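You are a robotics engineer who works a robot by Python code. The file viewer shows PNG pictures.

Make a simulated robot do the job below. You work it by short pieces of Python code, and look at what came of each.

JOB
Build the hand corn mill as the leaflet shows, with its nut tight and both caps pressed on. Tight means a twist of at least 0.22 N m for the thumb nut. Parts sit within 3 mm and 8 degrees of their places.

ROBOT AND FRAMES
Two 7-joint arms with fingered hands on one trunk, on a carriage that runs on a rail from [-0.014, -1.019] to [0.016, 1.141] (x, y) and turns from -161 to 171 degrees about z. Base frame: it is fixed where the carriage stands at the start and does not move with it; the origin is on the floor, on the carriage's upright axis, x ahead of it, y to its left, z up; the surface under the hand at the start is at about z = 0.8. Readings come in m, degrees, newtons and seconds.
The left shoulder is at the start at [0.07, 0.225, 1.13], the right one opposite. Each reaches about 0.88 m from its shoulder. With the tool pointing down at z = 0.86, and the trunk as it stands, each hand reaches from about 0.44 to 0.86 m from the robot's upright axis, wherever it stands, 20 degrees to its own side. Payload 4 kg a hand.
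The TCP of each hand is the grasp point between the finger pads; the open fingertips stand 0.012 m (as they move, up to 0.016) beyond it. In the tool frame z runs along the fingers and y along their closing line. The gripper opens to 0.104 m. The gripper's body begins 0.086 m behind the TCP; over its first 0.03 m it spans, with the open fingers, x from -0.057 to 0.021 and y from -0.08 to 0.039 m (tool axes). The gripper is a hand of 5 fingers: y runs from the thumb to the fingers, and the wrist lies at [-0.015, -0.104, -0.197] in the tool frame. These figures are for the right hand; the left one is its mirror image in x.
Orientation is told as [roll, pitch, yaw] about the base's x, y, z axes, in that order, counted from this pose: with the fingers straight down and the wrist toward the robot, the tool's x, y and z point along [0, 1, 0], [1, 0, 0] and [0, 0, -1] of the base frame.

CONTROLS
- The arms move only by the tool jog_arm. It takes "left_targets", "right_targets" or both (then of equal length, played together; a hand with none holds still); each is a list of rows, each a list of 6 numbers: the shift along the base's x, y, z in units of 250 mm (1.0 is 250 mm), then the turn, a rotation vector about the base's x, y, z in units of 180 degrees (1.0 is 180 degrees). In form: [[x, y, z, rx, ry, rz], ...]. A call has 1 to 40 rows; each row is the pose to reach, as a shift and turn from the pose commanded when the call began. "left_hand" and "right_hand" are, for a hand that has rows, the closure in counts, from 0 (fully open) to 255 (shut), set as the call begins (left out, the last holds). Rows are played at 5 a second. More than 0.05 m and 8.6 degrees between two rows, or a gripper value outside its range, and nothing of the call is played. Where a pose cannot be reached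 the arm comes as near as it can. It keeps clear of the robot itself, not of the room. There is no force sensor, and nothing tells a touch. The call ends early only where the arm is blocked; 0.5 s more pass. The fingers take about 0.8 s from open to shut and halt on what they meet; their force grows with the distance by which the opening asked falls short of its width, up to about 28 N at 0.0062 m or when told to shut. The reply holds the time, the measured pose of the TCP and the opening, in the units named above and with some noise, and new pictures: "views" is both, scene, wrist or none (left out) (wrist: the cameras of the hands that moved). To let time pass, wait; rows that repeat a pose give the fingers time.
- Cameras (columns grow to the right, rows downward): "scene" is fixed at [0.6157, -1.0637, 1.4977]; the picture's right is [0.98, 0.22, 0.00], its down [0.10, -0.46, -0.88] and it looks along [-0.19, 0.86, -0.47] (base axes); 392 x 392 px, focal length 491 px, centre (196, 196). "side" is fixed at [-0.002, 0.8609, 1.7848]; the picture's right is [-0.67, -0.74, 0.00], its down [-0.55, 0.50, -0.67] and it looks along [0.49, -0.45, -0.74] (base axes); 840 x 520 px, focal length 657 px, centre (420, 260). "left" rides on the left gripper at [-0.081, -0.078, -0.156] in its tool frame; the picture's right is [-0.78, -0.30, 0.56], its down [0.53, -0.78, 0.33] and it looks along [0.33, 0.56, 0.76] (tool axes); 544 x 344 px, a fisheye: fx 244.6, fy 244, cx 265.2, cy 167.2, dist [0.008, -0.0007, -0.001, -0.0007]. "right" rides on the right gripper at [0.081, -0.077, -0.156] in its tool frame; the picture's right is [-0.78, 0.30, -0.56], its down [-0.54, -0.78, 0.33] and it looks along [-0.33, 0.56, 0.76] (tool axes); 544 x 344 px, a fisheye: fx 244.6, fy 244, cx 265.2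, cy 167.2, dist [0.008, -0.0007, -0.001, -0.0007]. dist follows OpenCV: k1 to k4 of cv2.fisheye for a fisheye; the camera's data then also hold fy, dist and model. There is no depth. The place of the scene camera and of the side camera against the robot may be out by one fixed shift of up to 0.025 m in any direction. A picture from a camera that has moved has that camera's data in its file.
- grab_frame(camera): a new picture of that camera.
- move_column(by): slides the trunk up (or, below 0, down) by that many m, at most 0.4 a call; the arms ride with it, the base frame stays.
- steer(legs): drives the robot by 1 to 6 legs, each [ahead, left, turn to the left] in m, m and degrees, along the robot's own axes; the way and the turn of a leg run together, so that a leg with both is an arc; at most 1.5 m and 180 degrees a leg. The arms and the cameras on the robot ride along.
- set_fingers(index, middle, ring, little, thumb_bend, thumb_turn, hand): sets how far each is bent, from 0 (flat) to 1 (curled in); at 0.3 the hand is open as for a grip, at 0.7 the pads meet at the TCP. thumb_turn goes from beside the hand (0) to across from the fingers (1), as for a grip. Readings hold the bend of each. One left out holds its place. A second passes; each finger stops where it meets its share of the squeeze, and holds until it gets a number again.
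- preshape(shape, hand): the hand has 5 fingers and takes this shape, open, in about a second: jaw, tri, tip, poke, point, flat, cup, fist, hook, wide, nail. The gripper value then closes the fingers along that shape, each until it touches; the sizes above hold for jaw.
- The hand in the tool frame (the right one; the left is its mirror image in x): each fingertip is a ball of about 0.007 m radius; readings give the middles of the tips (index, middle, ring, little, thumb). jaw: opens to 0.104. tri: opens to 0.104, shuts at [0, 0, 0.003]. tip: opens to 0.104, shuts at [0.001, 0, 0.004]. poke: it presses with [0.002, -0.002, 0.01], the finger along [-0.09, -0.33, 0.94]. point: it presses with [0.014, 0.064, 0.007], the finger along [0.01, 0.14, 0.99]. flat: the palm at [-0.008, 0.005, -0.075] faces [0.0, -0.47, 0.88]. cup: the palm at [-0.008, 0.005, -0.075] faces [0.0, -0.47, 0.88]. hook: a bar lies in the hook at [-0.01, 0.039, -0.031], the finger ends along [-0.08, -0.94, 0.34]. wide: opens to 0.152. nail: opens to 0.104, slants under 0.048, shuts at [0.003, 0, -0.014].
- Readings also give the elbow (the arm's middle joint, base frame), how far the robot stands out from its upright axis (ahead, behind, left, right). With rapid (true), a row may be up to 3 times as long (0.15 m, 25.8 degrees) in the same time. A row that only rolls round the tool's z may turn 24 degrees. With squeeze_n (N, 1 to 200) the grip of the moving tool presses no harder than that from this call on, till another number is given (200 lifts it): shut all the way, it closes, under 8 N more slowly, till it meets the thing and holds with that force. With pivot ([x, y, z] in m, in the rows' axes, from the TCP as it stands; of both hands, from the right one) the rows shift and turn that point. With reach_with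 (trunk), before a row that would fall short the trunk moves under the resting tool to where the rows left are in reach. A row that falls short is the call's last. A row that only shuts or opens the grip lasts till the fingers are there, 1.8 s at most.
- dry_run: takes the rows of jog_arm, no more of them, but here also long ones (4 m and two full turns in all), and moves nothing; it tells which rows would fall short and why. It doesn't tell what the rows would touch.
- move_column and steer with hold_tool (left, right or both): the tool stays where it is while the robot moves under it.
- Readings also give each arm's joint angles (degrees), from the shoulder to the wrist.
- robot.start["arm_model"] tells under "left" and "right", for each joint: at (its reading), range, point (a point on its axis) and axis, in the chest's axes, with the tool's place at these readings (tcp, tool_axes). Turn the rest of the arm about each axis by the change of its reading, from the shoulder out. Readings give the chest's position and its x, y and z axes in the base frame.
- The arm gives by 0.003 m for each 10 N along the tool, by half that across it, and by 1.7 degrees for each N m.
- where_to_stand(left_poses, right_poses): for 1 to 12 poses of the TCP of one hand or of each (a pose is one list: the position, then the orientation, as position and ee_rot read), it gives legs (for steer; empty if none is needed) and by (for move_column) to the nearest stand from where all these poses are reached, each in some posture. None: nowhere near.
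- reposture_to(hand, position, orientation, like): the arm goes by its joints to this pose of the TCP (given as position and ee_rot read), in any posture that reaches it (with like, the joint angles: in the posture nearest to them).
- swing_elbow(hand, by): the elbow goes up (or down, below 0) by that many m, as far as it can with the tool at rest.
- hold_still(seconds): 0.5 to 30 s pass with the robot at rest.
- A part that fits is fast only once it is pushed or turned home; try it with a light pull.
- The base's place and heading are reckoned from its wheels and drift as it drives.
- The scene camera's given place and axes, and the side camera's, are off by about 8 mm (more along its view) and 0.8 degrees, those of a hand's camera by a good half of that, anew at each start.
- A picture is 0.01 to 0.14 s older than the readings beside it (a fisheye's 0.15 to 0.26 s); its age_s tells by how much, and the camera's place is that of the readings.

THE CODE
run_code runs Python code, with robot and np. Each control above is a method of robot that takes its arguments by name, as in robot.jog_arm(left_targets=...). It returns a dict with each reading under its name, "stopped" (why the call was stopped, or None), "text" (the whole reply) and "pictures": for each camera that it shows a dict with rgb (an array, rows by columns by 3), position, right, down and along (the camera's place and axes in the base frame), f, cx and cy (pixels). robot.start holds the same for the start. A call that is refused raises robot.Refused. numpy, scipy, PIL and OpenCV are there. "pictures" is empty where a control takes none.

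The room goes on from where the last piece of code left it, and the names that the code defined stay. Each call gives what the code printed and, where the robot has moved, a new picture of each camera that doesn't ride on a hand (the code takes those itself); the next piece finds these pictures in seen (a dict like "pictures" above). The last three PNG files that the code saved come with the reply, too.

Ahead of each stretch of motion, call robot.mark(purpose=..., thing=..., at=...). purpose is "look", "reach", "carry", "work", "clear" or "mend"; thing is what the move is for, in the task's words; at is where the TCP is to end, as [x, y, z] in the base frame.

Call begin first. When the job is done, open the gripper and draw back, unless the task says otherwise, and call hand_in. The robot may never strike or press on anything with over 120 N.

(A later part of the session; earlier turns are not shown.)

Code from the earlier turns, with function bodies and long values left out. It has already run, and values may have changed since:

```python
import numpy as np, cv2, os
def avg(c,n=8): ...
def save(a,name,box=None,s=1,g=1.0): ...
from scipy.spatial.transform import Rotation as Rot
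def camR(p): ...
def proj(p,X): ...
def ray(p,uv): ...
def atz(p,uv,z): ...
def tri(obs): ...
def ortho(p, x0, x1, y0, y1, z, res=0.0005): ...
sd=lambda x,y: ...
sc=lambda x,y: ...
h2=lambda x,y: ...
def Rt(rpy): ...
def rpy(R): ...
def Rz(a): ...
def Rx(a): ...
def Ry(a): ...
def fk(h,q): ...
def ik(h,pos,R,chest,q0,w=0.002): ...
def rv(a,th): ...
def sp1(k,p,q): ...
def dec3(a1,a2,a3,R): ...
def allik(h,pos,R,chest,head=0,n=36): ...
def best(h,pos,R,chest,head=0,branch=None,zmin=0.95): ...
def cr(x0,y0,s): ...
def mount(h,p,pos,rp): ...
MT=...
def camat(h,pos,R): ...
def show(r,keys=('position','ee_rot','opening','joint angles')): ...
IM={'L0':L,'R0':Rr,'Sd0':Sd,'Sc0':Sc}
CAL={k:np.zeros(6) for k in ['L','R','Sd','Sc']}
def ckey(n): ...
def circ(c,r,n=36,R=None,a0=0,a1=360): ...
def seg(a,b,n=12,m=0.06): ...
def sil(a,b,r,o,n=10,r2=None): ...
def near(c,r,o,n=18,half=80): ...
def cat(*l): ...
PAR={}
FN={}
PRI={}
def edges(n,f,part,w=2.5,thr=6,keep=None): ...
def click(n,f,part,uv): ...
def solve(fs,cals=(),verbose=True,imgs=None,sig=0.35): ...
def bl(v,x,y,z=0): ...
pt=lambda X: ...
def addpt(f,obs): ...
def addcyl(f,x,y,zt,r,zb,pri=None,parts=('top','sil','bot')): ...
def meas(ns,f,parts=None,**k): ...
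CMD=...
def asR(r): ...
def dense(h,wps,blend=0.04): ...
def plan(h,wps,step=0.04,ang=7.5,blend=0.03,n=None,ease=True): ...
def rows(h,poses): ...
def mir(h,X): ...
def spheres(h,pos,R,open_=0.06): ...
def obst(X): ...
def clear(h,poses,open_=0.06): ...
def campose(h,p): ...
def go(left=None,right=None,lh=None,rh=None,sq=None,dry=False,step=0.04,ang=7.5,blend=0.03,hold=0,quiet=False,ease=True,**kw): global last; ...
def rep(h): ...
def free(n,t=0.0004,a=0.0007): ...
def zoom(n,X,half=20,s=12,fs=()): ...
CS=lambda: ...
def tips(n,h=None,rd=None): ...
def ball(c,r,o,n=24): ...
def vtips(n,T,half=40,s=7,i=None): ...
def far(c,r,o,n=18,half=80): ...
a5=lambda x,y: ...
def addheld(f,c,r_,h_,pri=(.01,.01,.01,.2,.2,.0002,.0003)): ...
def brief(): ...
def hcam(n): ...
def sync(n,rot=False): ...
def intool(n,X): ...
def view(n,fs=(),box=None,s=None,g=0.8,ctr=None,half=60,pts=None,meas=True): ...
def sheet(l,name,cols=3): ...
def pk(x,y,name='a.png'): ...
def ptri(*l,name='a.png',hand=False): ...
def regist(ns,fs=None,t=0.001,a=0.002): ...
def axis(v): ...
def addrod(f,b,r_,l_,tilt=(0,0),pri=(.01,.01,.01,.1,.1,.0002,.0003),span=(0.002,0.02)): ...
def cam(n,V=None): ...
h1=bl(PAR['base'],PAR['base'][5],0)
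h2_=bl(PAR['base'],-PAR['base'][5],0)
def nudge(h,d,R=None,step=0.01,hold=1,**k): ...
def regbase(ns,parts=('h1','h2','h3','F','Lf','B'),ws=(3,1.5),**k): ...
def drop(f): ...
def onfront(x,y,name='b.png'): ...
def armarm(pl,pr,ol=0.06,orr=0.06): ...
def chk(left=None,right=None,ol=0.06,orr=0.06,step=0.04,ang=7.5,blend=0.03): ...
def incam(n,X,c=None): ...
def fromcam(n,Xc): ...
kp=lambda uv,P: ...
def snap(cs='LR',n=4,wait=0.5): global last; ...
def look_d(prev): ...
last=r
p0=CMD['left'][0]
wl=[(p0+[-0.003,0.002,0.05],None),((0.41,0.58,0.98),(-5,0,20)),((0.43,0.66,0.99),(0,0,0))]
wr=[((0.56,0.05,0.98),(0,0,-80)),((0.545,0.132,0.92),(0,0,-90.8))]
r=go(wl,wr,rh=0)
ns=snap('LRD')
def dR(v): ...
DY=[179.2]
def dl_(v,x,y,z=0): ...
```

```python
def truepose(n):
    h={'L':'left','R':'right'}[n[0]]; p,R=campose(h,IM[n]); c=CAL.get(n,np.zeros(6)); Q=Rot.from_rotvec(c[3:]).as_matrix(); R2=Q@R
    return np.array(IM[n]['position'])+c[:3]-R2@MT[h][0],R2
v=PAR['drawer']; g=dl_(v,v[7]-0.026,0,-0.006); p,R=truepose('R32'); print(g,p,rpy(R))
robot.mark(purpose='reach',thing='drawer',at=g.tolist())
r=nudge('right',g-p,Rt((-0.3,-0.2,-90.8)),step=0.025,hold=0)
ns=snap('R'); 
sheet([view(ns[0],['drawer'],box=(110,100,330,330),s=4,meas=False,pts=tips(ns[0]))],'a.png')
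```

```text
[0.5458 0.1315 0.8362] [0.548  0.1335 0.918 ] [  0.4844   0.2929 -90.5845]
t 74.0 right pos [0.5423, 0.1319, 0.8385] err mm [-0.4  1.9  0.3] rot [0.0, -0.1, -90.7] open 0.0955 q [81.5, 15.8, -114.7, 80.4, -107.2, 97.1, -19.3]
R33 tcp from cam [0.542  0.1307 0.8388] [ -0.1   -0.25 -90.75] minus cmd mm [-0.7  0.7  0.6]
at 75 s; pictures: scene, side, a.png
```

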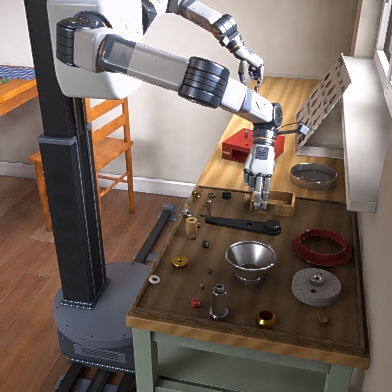

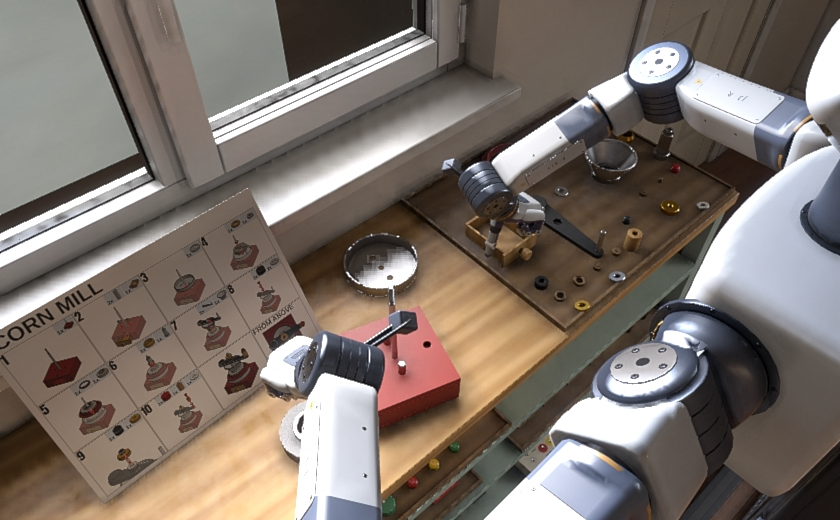

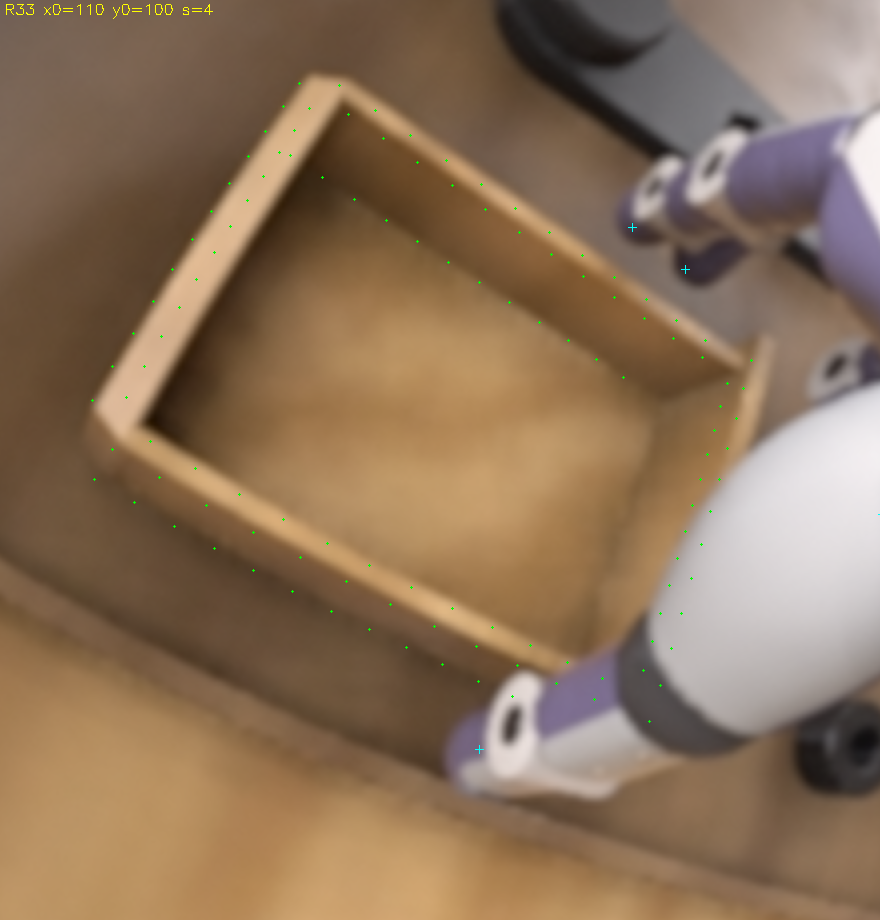

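```python
FN['drawer']['ir']=lambda v,o:seg(dl_(v,v[13],v[6]-.004),dl_(v,v[13],.004-v[6]))
PAR['drawer']=np.r_[PAR['drawer'],0.007]; PRI['drawer']=(np.r_[PRI['drawer'][0],0.007],np.r_[PRI['drawer'][1],0.003])
free('R33',0.0015,0.002); CAL['R33']=CAL['R32'].copy(); CAL['R33'][1]+=0.002
kd=lambda uv,P:not(uv[0]>255 and uv[1]>205)
for w in (3,1.5):
    meas(['R33','R32'],'drawer',['o1','o2','i1','i2','pf'],w=w,keep=kd); meas(['R33','R32'],'drawer',['or','ir'],w=w+1); solve(['drawer'],['R32','R33'],verbose=w<2)
v=PAR['drawer']; p,R=truepose('R33'); g=dl_(v,v[7]-0.026,0,-0.006); print(p,g-p)
sheet([view('R33',['drawer'],box=(110,100,330,330),s=4,pts=p+np.array(last['right_fingertips'])@R.T)],'a.png')
```

```text
calR32 [ 0.001  -0.0008 -0.0001 -0.0006 -0.0004  0.0001] +- [0.513  0.4581 0.5136 1.8363 1.8237 1.5171]
calR33 [ 0.0027  0.0003 -0.0025  0.0009 -0.0005 -0.    ] +- [0.3956 0.31   0.388  1.9117 1.7433 1.4349]
drawer [ 0.6305  0.1303  0.8416  0.0037  0.0074 -0.0009  0.041   0.1111  0.032   0.0475  0.0048  0.0031  0.0041  0.0073] +- [0.2328 0.1917 0.2315 2.7827 2.4664 1.6117 0.1153 0.2257 0.2579 1.9997 0.1438 0.3258 0.0629 0.085 ]
{'L3': (107, 0.12), 'L5': (108, 0.33), 'L2': (106, 0.2), 'Sd11': (100, 0.21), 'R32': (83, 0.16), 'R33': (70, 0.1)}
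[0.5448 0.1311 0.8362] [0.0006 0.0004 0.0001]
at 75 s; pictures: a.png
```

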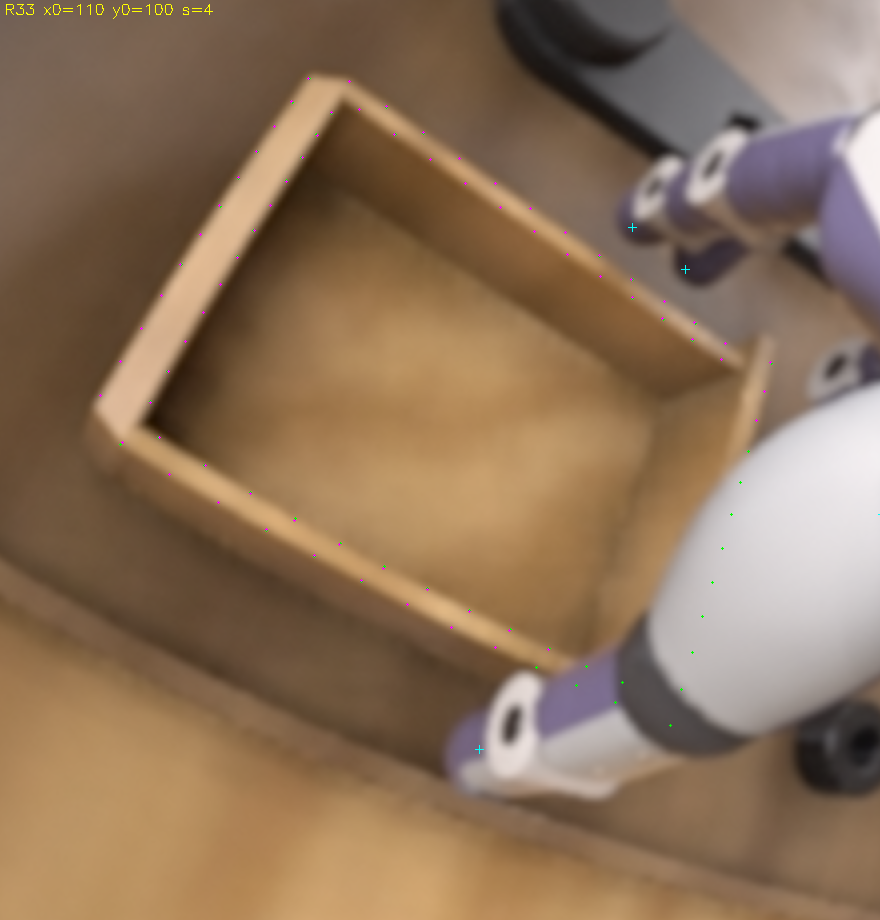

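```python
r=go(right=[(CMD['right'][0],None)],rh=255,sq=20); print(r['right_fingertips'])
robot.mark(purpose='carry',thing='drawer',at=[0.42,0.32,0.842])
r=nudge('right',[0,0,0.04],step=0.015,hold=0); print(r['right_fingertips'])
ns=snap('RD'); n=ns[0]
DS=PAR['drawer'].copy()
def fixdrawer(v):
    drop('drawer'); PAR['drawer']=v.copy(); PRI['drawer']=(v.copy(),np.r_[.01,.01,.01,.1,.1,.1,[1e-5]*8])
v=DS.copy(); v[2]+=0.04; fixdrawer(v); CAL[n]=CAL['R33'].copy()
for w in (4,2,1.5):
    meas([n],'drawer',['o1','o2','i1','i2','pf','or','ir'],w=w,keep=kd); solve(['drawer'],verbose=w<2)
sheet([view(n,['drawer'],box=(110,100,330,330),s=4),view(ns[1],['drawer'],box=(440,170,560,290),s=7)],'a.png')
```

```text
t 78.1 right pos [0.5423, 0.1319, 0.8387] err mm [-0.4  1.9  0.5] rot [0.0, -0.1, -90.7] open 0.0757 q [81.6, 15.9, -114.7, 80.4, -107.2, 97.1, -19.2]
[[0.0093, 0.047, 0.0042], [-0.0088, 0.0477, 0.0042], [-0.026, -0.007, -0.0576], [-0.0355, -0.008, -0.0634], [-0.0001, -0.0443, 0.0032]]
t 79.2 right pos [0.543, 0.133, 0.8778] err mm [ 0.3  3.  -0.4] rot [0.0, -0.1, -90.7] open 0.0756 q [85.5, 17.4, -112.9, 84.3, -104.8, 100.5, -19.2]
[[0.0093, 0.047, 0.0042], [-0.0086, 0.0476, 0.0044], [-0.0247, -0.0063, -0.0641], [-0.0361, -0.0066, -0.0708], [-0.0007, -0.0435, 0.0031]]
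R34 tcp from cam [0.5431 0.1315 0.8777] [  0.01  -0.26 -90.74] minus cmd mm [ 0.4  1.4 -0.4]
drawer [0.632  0.1291 0.8778 0.0009 0.0368 0.0219 0.041  0.1111 0.032  0.0475 0.0048 0.0031 0.0041 0.0073] +- [ 0.0539  0.3585  0.9756 11.2631  4.9498  2.0907  0.01    0.01    0.01    0.01    0.01    0.01    0.0099  0.01  ]
{'R34': (70, 0.16)}
at 80 s; pictures: scene, side, a.png
```

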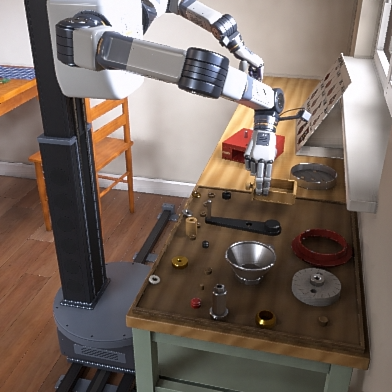

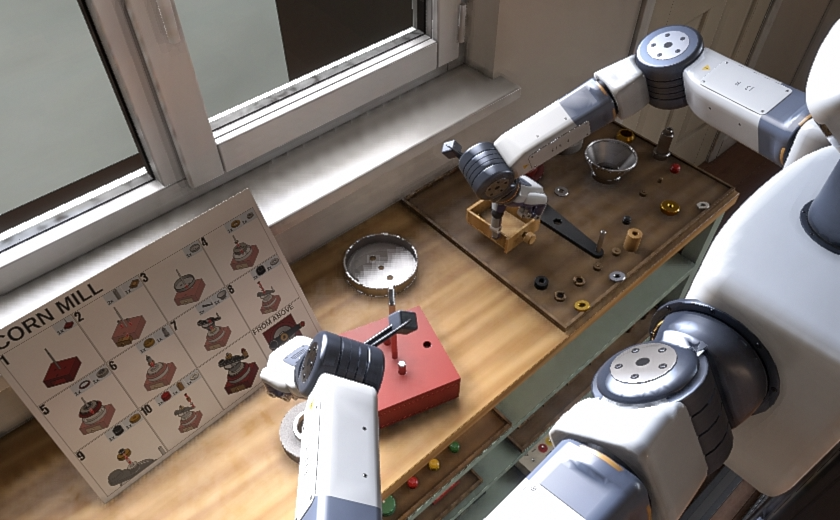

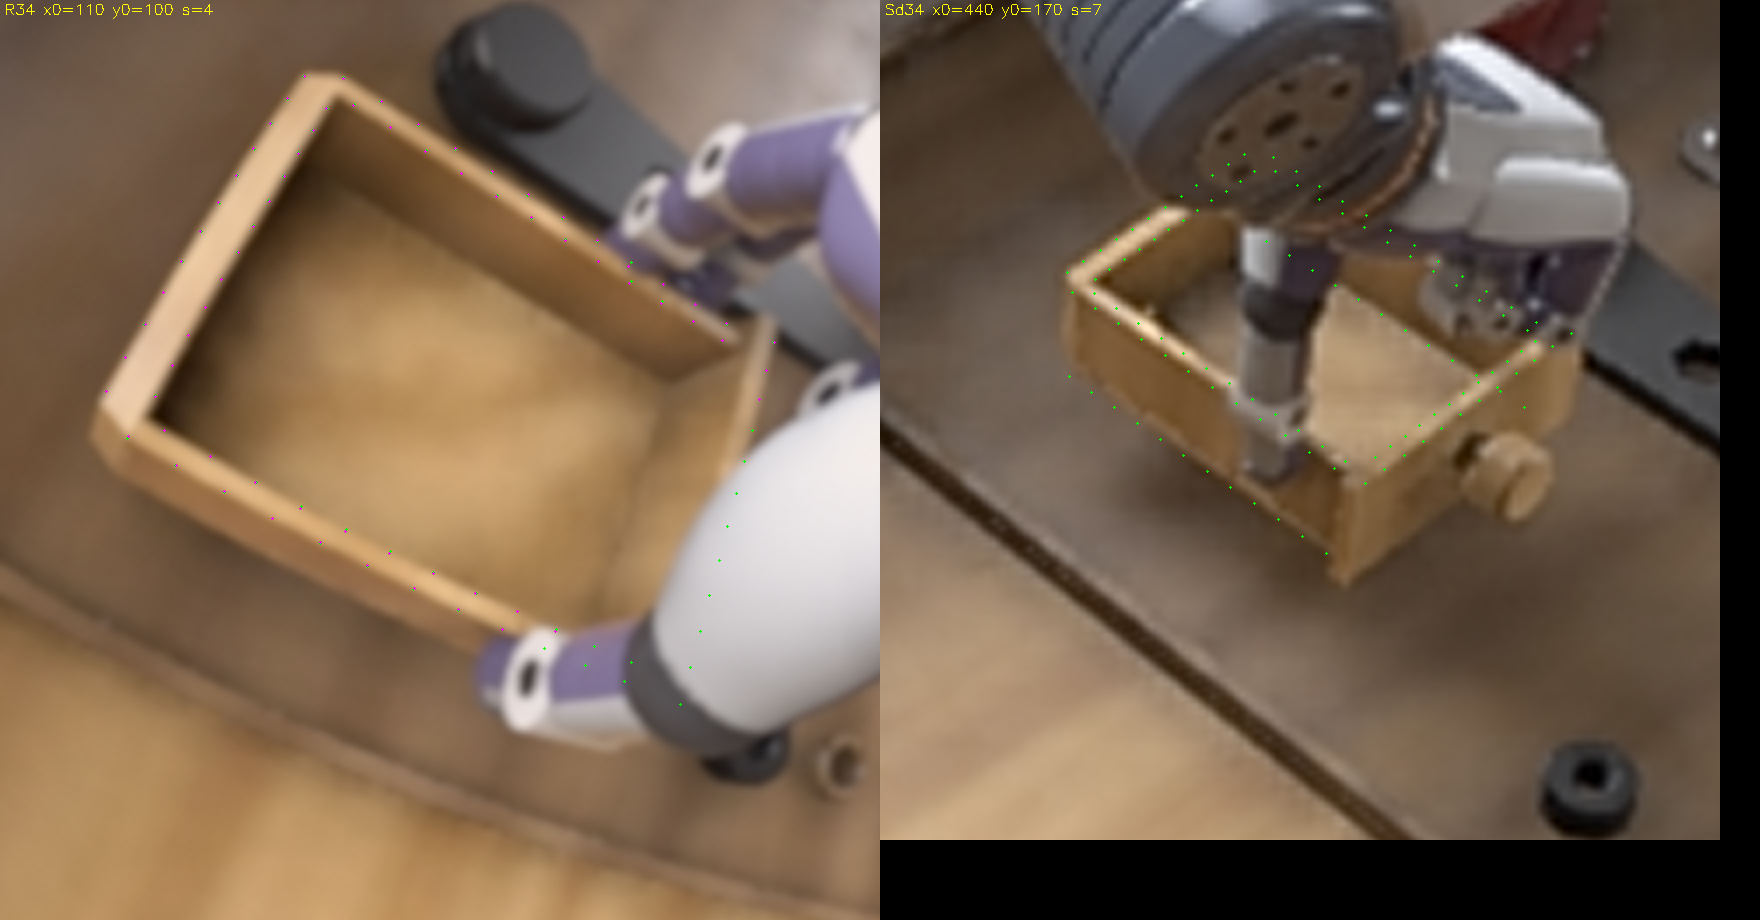

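```python
def inhand(n,P,Q):
    p,R=truepose(n); return (np.array(P)-p)@R, R.T@Q
def handfor(ih,P,Q):
    R=Q@ih[1].T; return np.array(P)-R@ih[0],R
v=PAR['drawer']; ihD=inhand('R34',v[:3],dR(v))
bv=PAR['base']; byaw=np.degrees(bv[3]); QD=Rz(byaw-90)
pD=lambda gap,dz=0:bl(bv,0,-bv[4]-gap,-0.0177+dz)
p1,R1=handfor(ihD,pD(0.012),QD); print(p1,rpy(R1))
p0,_=handfor(ihD,pD(0.025,0.03),QD)
wr=[((0.51,0.17,0.89),(0,0,-72)),(p0,R1),(p1,R1)]
chk(None,wr)
# the drawer's corners along the way against the base
for p_,R_ in plan('right',wr):
    c=p_+R_@ihD[0]; Q=R_@ihD[1]; C=np.array([c+Q@[x,y,-0.032] for x in(0,0.13) for y in(-.047,.047)]); print(np.round(obst(C)['base'].min(),3),np.round(C[:,2].min(),3),end=' | ')
```

```text
[0.4159 0.3202 0.8407] [  2.145   -0.2082 -19.2106]
right 12 rows {'table': (0.027, 11, 23)}
arm-arm (np.float64(0.163), 10)
every row is in reach
right 
0.213 0.851 | 0.19 0.855 | 0.16 0.859 | 0.129 0.858 | 0.1 0.856 | 0.077 0.854 | 0.063 0.852 | 0.05 0.85 | 0.039 0.848 | 0.029 0.844 | 0.017 0.827 | 0.012 0.815 |
at 80 s; pictures: scene, side
```

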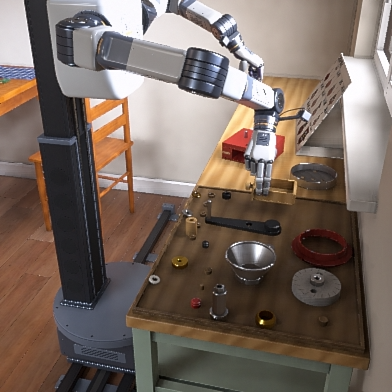

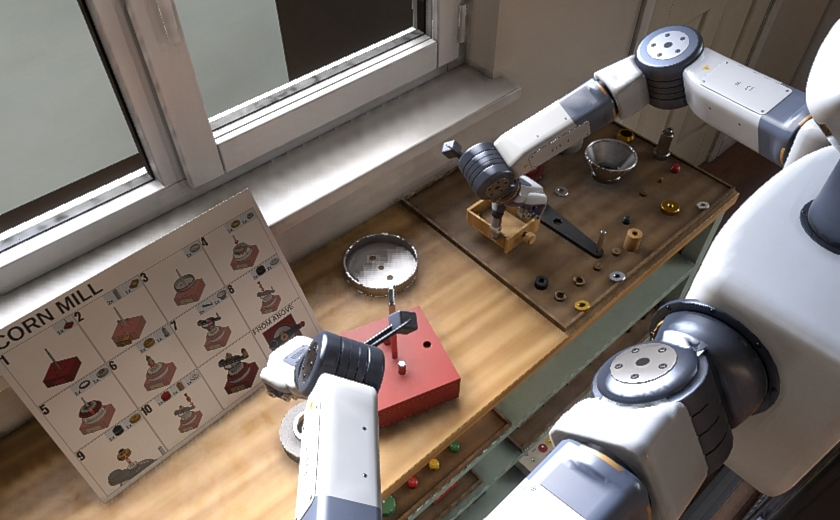

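```python
r=go(right=wr,step=0.03); print(r['right_fingertips'])
ns=snap('LRD'); nl_,nr,nd=ns
regbase([nl_],('h3','Lf','B','Rt','F'),(3,1.5))
regbase([nr],('h3','Lf','B','Rt','rod'),(4,2))
def setdrawer(P,Q):
    v=DS.copy(); v[:3]=P; v[3:6]=Rot.from_matrix(Q@Rz(-DY[0])).as_rotvec(); fixdrawer(v)
DY=[byaw-90]; p,R=truepose(nr); setdrawer(p+R@ihD[0],R@ihD[1])
for w in (3,1.5):
    meas([nr],'drawer',['o1','o2','i1','i2','pf','or','ir'],w=w,keep=kd); solve(['drawer'],verbose=w<2)
print((PAR['drawer'][:3]-pD(0))@Rz(byaw))
sheet([view(nr,['drawer','base'],box=(0,0,330,330),s=3),view(nd,['drawer'],box=(420,290,540,410),s=7),view(nl_,['drawer','base'],box=(420,50,544,200),s=6)],'a.png',2)
```

```text
t 82.5 right pos [0.4162, 0.3225, 0.8422] err mm [0.3 2.3 1.5] rot [2.2, 0.0, -19.2] open 0.0723 q [83.6, 0.2, -122.4, 108.7, -135.2, 88.8, -37.8]
[[0.0093, 0.047, 0.0042], [-0.0086, 0.0476, 0.0044], [-0.025, -0.0047, -0.0653], [-0.0372, -0.0062, -0.0691], [0.001, -0.0438, 0.0033]]
L35 tcp from cam [0.432  0.6588 0.9913] [ 0.04 -0.2   0.09] minus cmd mm [ 2.  -1.2  1.3]
R35 tcp from cam [0.4159 0.3219 0.8419] [  2.23  -0.04 -19.21] minus cmd mm [-0.   1.8  1.2]
reg L35 [ 1.3  0.4 -1.7  1.8 -0.2 -1. ]
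reg L35 [ 1.3  0.4 -1.6  1.8  0.1 -0.8]
reg R35 [ 1.1  1.3 -1.3  1.9  0.7 -2. ]
reg R35 [ 1.1  1.3 -1.4  2.   0.7 -2.4]
drawer [ 0.4489  0.404   0.8437 -0.0184 -0.009  -0.0186  0.041   0.1111  0.032   0.0475  0.0048  0.0031  0.0041  0.0073] +- [ 0.4047  0.1023  1.1163  8.8433 11.608   2.5005  0.01    0.01    0.01    0.01    0.01    0.01    0.01    0.01  ]
{'R35': (56, 0.1)}
[ 0.0021 -0.008  -0.0028]
at 83 s; pictures: scene, side, a.png
```

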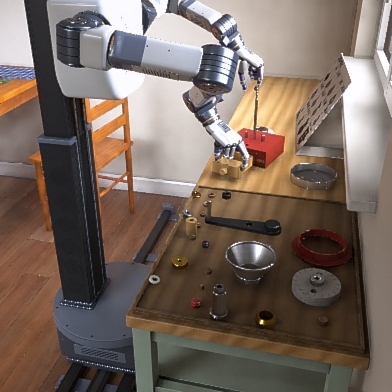

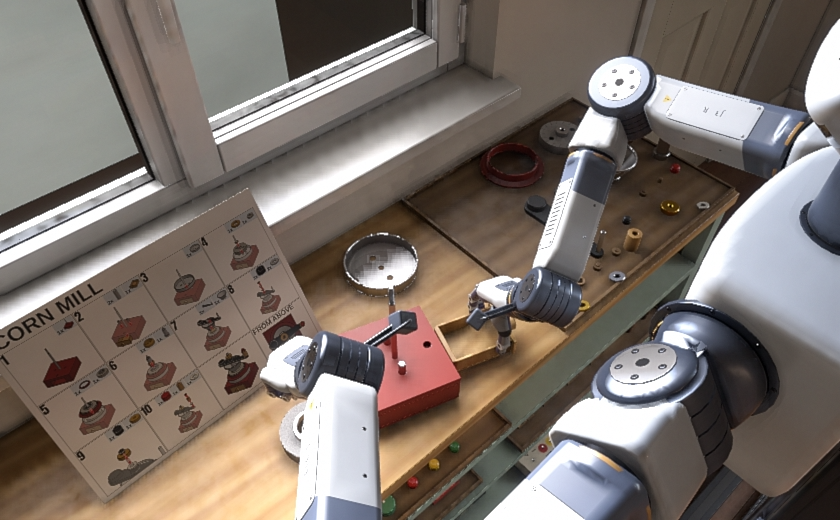

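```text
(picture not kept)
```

```python
for w in (1.8,1.2):
    meas([nl_],'drawer',['i1','i2','o1','o2','ir','b2'],w=w); meas([nd],'drawer',['i1','o2','ir','b2'],w=w,keep=lambda uv,P:uv[0]<463 or (uv[1]>335 and uv[0]<490)); meas([nr],'drawer',['o1','o2','i1','i2','pf','or','ir'],w=1.5,keep=kd)
    solve(['drawer'],verbose=w<1.5)
v=PAR['drawer']; print('rear off',(v[:3]-pD(0))@Rz(byaw),'front off',(dl_(v,v[7],0)-pD(0))@Rz(byaw),'rot',np.degrees(v[3:6])@Rz(byaw))
sheet([view(nr,['drawer'],box=(110,100,310,280),s=4),view(nd,['drawer'],box=(430,305,520,380),s=9),view(nl_,['drawer'],box=(455,60,544,150),s=8)],'a.png',2)
```

```text
drawer [ 0.448   0.4041  0.8463 -0.0033  0.0195 -0.0166  0.041   0.1111  0.032   0.0475  0.0048  0.0031  0.0041  0.0073] +- [0.1192 0.0683 0.2662 4.0662 4.0235 2.0154 0.01   0.01   0.01   0.01   0.01   0.01   0.0099 0.01  ]
{'R35': (56, 0.13), 'L35': (46, 0.13), 'Sd35': (31, 0.11)}
rear off [ 0.0011 -0.0081 -0.0003] front off [-0.0007 -0.1192  0.0007] rot [-0.5238  1.007  -0.9532]
at 83 s; pictures: a.png
```

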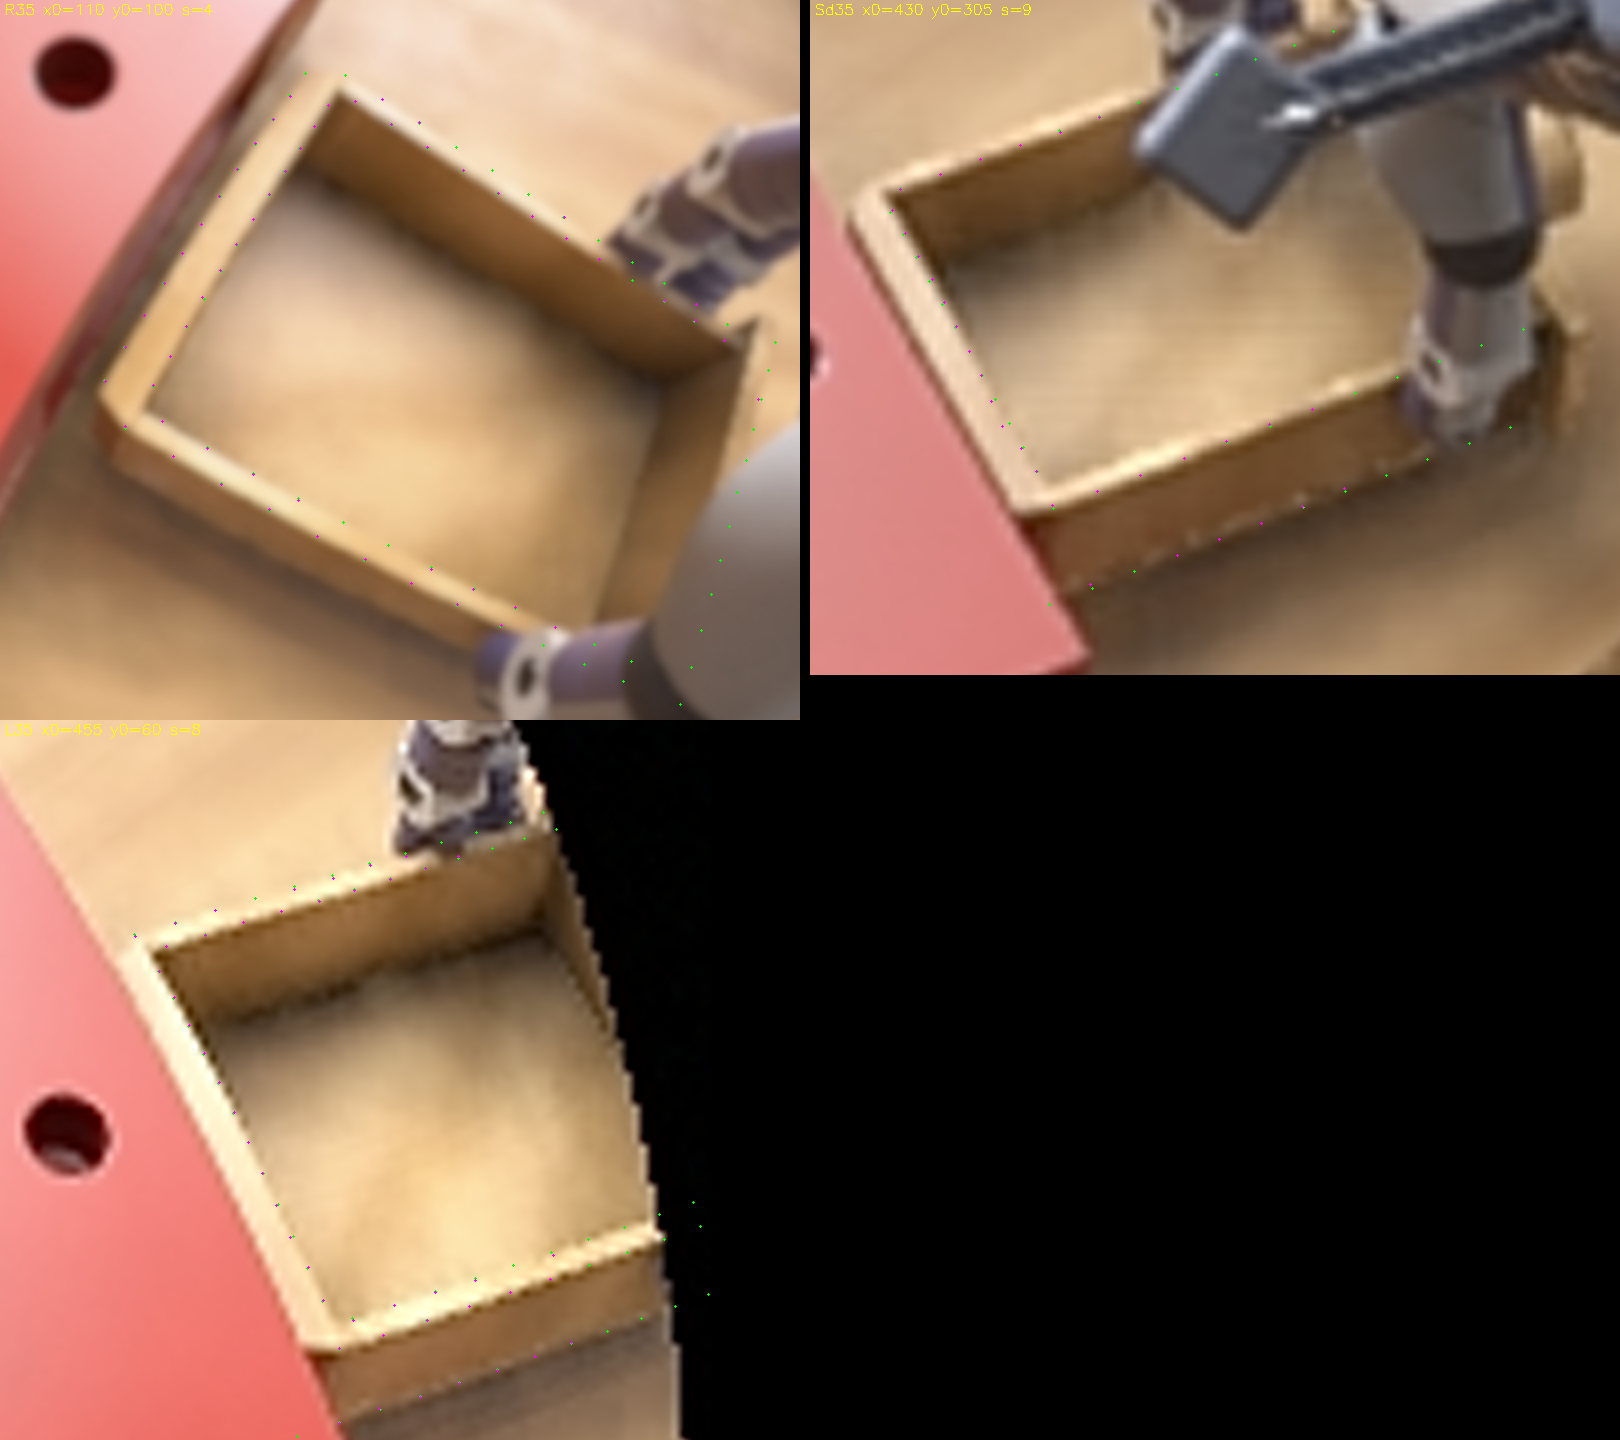

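```python
def corr(h,P,Q,Pt,Qt):
    dR_=Qt@Q.T; p,R=CMD[h]; return np.array(Pt)+dR_@(p-np.array(P)),dR_@R
v=PAR['drawer']; pa,Ra=corr('right',v[:3],dR(v),pD(0.004),QD); ax=-QD[:,0]
robot.mark(purpose='work',thing='drawer into its slot',at=(pa+ax*0.066).tolist())
r=go(right=[(pa,Ra),(pa+ax*0.022,Ra)],step=0.005,blend=0); print(r['right_fingertips'])
ns=snap('LRD'); 
sheet([view(ns[1],['base'],box=(0,30,330,310),s=3,meas=False),view(ns[2],['base'],box=(320,290,540,440),s=4,meas=False)],'a.png',2)
```

```text
t 84.5 right pos [0.4244, 0.3457, 0.8404] err mm [-0.   0.8  0.2] rot [3.0, -1.3, -18.4] open 0.0715 q [80.4, -1.5, -119.7, 104.7, -137.8, 90.5, -41.0]
[[0.0093, 0.047, 0.0042], [-0.0086, 0.0476, 0.0044], [-0.025, -0.0047, -0.0653], [-0.0372, -0.0062, -0.0691], [0.0, -0.0429, 0.0029]]
L36 tcp from cam [0.4321 0.6587 0.9913] [ 0.05 -0.2   0.09] minus cmd mm [ 2.1 -1.3  1.3]
R36 tcp from cam [0.4225 0.3455 0.8399] [  3.07  -1.22 -18.27] minus cmd mm [-1.9  0.7 -0.3]
at 85 s; pictures: scene, side, a.png
```

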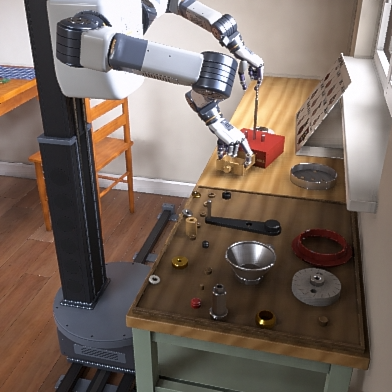

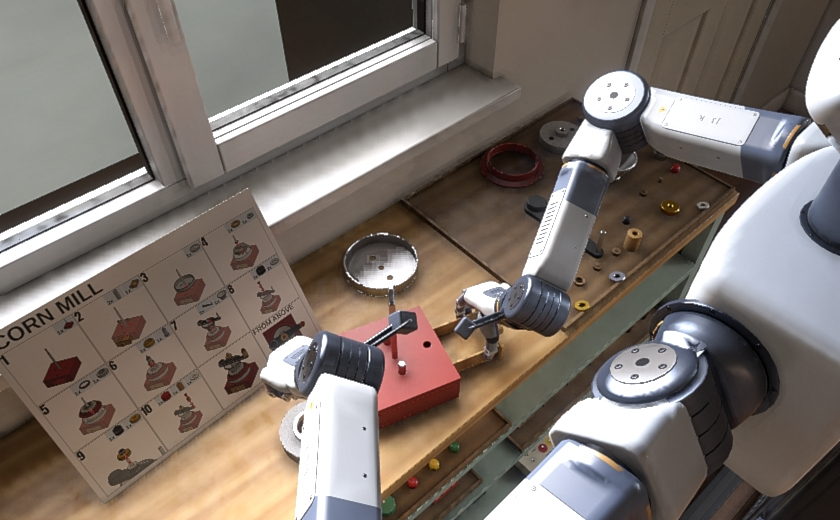

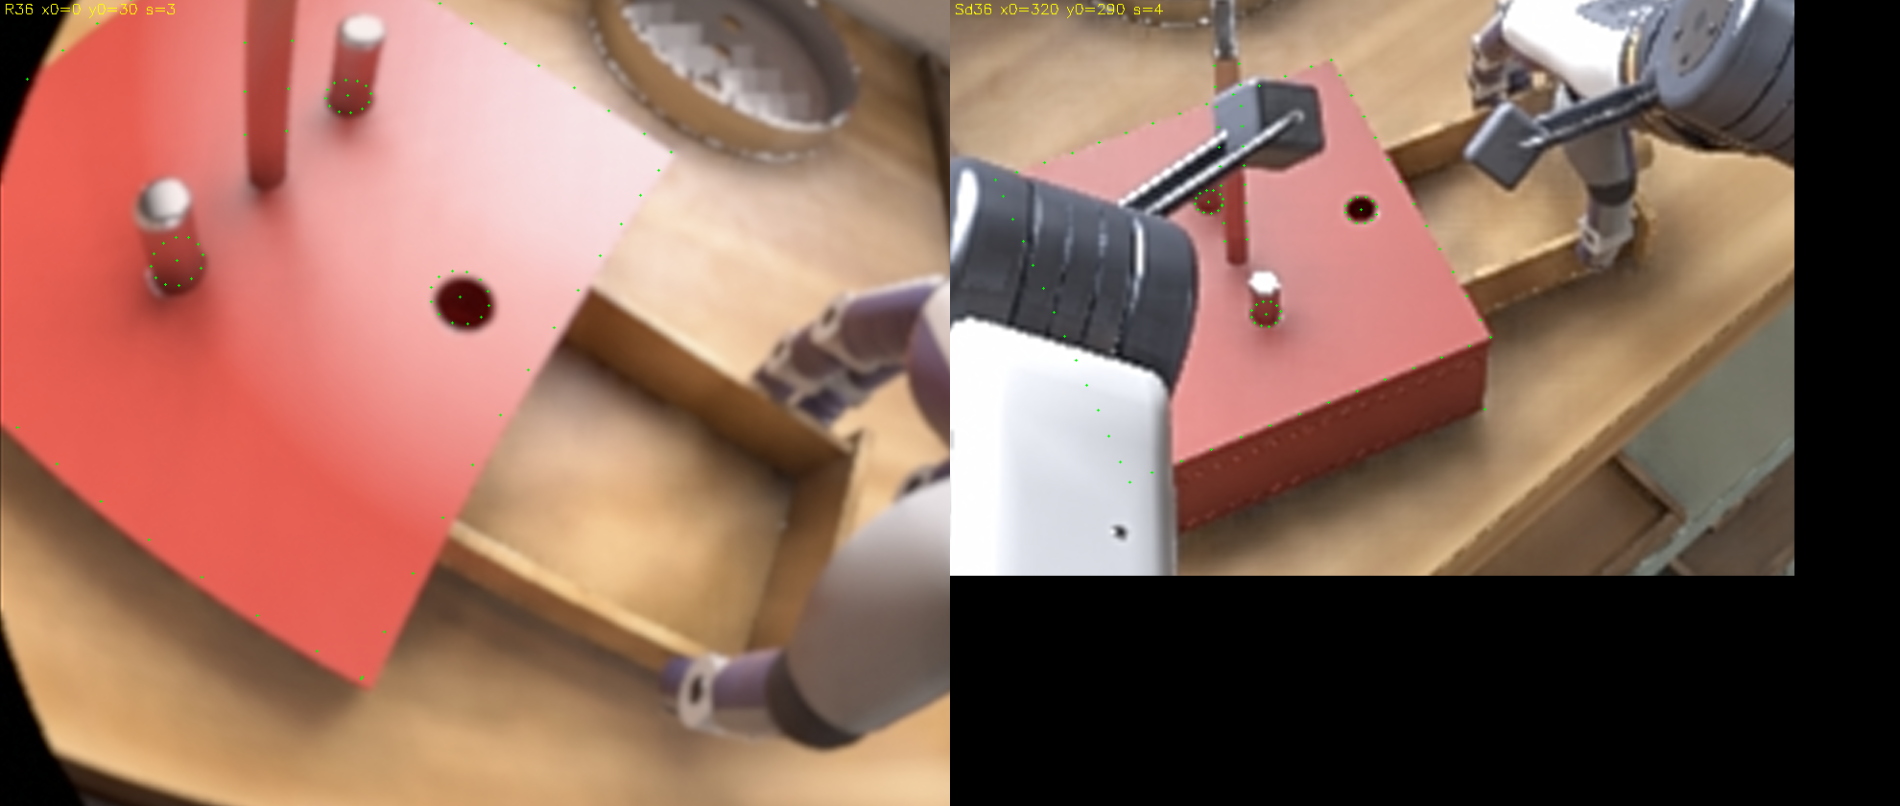

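```python
r=nudge('right',ax*0.044,step=0.012,hold=0)
r=go(right=[(CMD['right'][0],None)],rh=0)
pin=CMD['right'][0].copy(); lat=Rz(byaw)[:,0]
Rp=Rt((2,0,byaw))
r=go(right=[(pin-ax*0.03+[0,0,0.004],Rp),(pin-ax*0.078-lat*0.004+[0,0,-0.005],Rp)],step=0.02)
r=go(right=[(CMD['right'][0],None)],rh=250,sq=5); print(r['right_fingertips'])
ns=snap('RD'); regbase(ns[:1],('h3','Lf','F','Rt'),(4,2))
p,R=truepose(ns[0]); print((p-pD(0))@Rz(byaw))
sheet([view(ns[0],['base'],box=(0,30,330,310),s=3,meas=False,pts=p+np.array(last['right_fingertips'])@R.T),view(ns[1],['base'],box=(400,280,540,410),s=6,meas=False)],'a.png',2)
```

```text
t 86.7 right pos [0.4373, 0.3882, 0.8407] err mm [-0.7  1.5  0.5] rot [3.0, -1.2, -18.3] open 0.0713 q [71.3, -3.6, -110.1, 95.9, -143.8, 95.1, -51.7]
t 88.2 right pos [0.4373, 0.388, 0.841] err mm [-0.7  1.3  0.8] rot [3.0, -1.3, -18.3] open 0.1041 q [71.3, -3.5, -110.1, 96.0, -143.8, 95.1, -51.6]
t 89.8 right pos [0.4107, 0.3149, 0.8359] err mm [0.6 1.1 0.7] rot [2.3, -0.1, -17.9] open 0.1041 q [71.0, 7.6, -112.2, 110.3, -147.0, 97.3, -48.9]
t 94.1 right pos [0.4106, 0.3151, 0.8358] err mm [0.5 1.3 0.6] rot [2.3, 0.0, -17.9] open 0.0006 q [71.0, 7.6, -112.2, 110.2, -147.0, 97.3, -49.0]
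[[0.0088, 0.0083, 0.0039], [-0.009, 0.0084, 0.0026], [-0.0248, -0.0065, -0.0552], [-0.0361, -0.0079, -0.0615], [-0.0002, -0.0085, 0.0031]]
R37 tcp from cam [0.4102 0.3158 0.8347] [  2.27   0.01 -17.95] minus cmd mm [ 0.1  2.  -0.5]
reg R37 [ 1.4  0.8 -1.   0.7 -0.2 -2.2]
reg R37 [ 1.4  0.8 -1.   0.7 -0.2 -2.3]
[-0.0066 -0.1027 -0.0129]
at 95 s; pictures: scene, side, a.png
```

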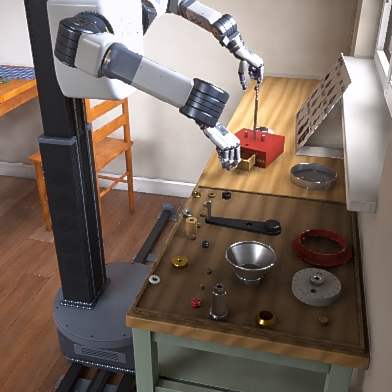

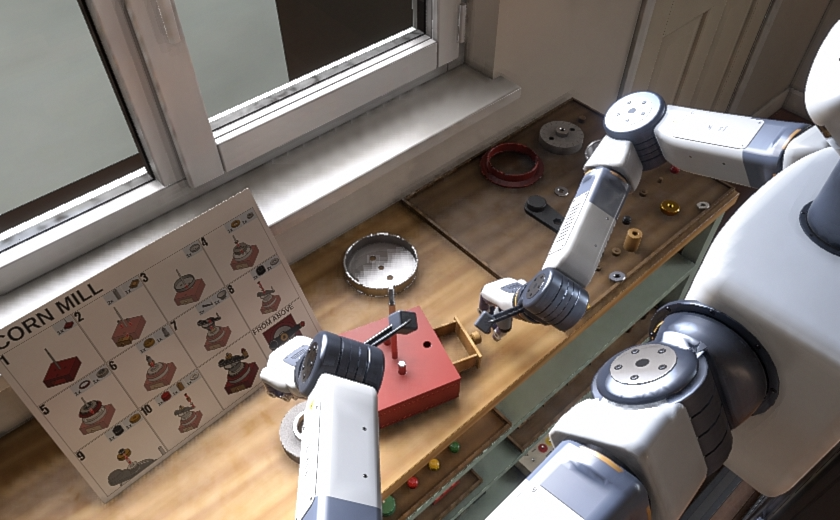

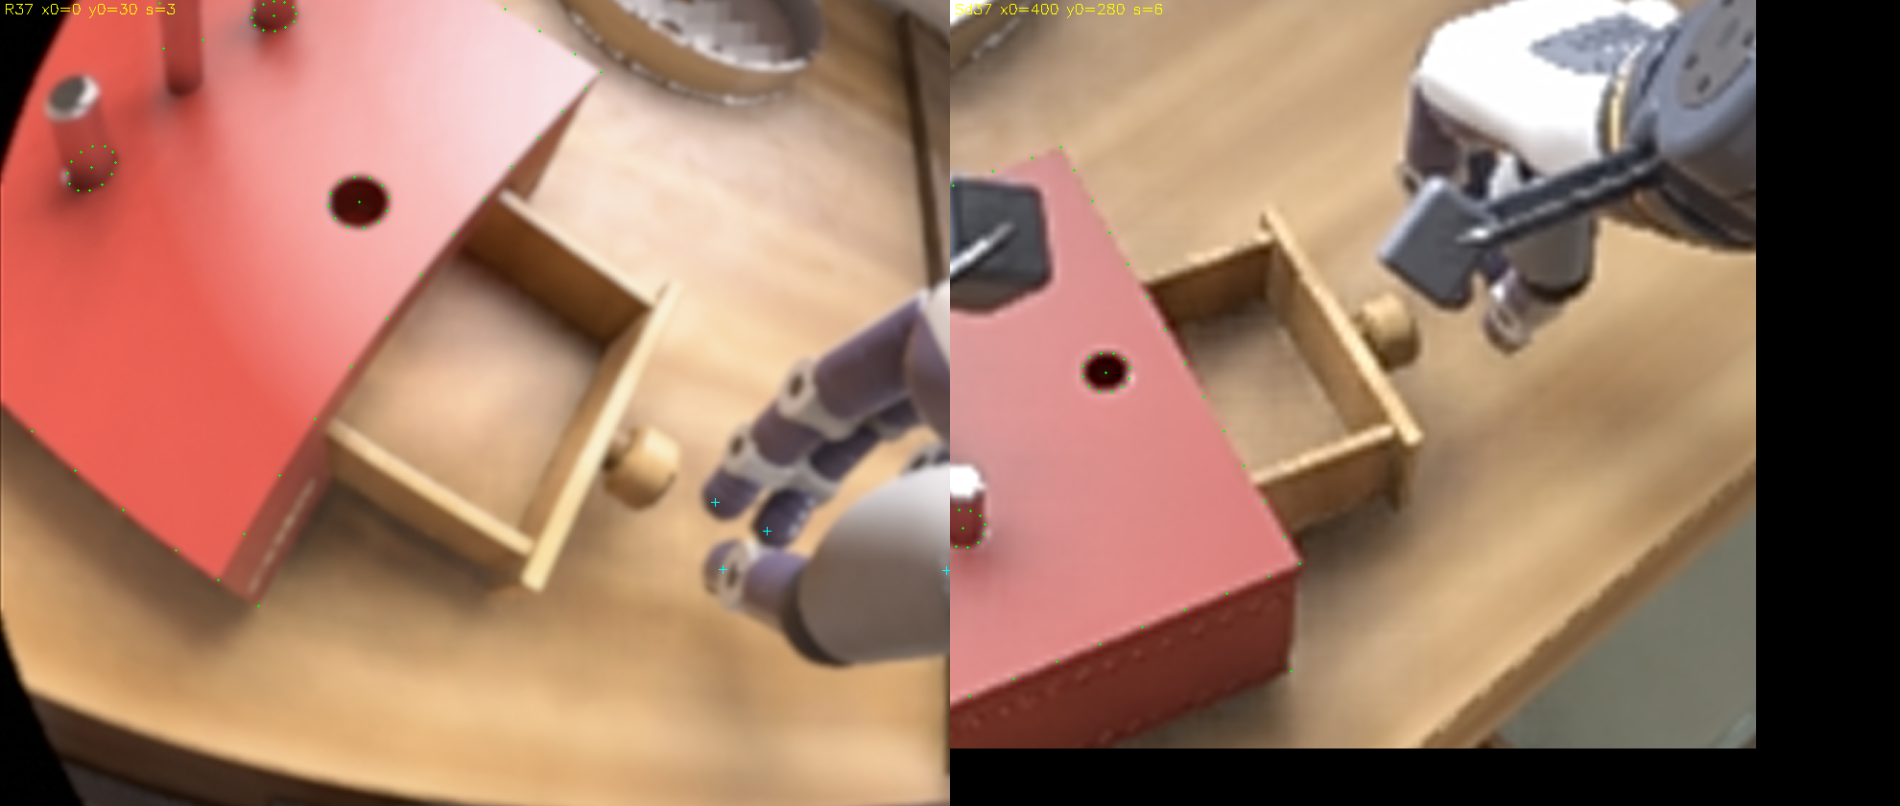

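```python
robot.mark(purpose='work',thing='drawer (push home by the knob)',at=(CMD['right'][0]+ax*0.061).tolist())
r=nudge('right',ax*0.059,step=0.012,hold=0); print(r['right_fingertips'])
ns=snap('RD'); regbase(ns[:1],('h3','Lf','F','Rt','B'),(4,2))
p,R=truepose(ns[0]); print((p-pD(0))@Rz(byaw))
pl=[bl(bv,x,-bv[4]-y,-0.0165) for x in(-0.0475,0.0475) for y in(0,0.005)]
sheet([view(ns[0],box=(150,100,310,290),s=5,pts=pl),view(ns[1],['base'],box=(400,290,510,400),s=8,meas=False,pts=pl)],'a.png',2)
```

```text
t 96.4 right pos [0.4291, 0.3713, 0.8373] err mm [0.7 1.4 2.1] rot [2.2, 0.0, -17.9] open 0.0015 q [69.9, -0.7, -109.2, 99.2, -144.8, 96.3, -52.6]
[[0.0088, 0.0083, 0.0039], [-0.009, 0.0084, 0.0026], [-0.0252, -0.0071, -0.0561], [-0.0375, -0.0094, -0.0616], [-0.0002, -0.0085, 0.0031]]
R38 tcp from cam [0.4283 0.3716 0.8359] [  2.28  -0.06 -17.89] minus cmd mm [-0.1  1.7  0.7]
reg R38 [ 1.2  0.9 -1.8  2.7  0.7 -1.9]
reg R38 [ 1.1  1.  -1.8  2.9  0.5 -3. ]
[-0.0073 -0.0437 -0.0128]
at 97 s; pictures: scene, side, a.png
```

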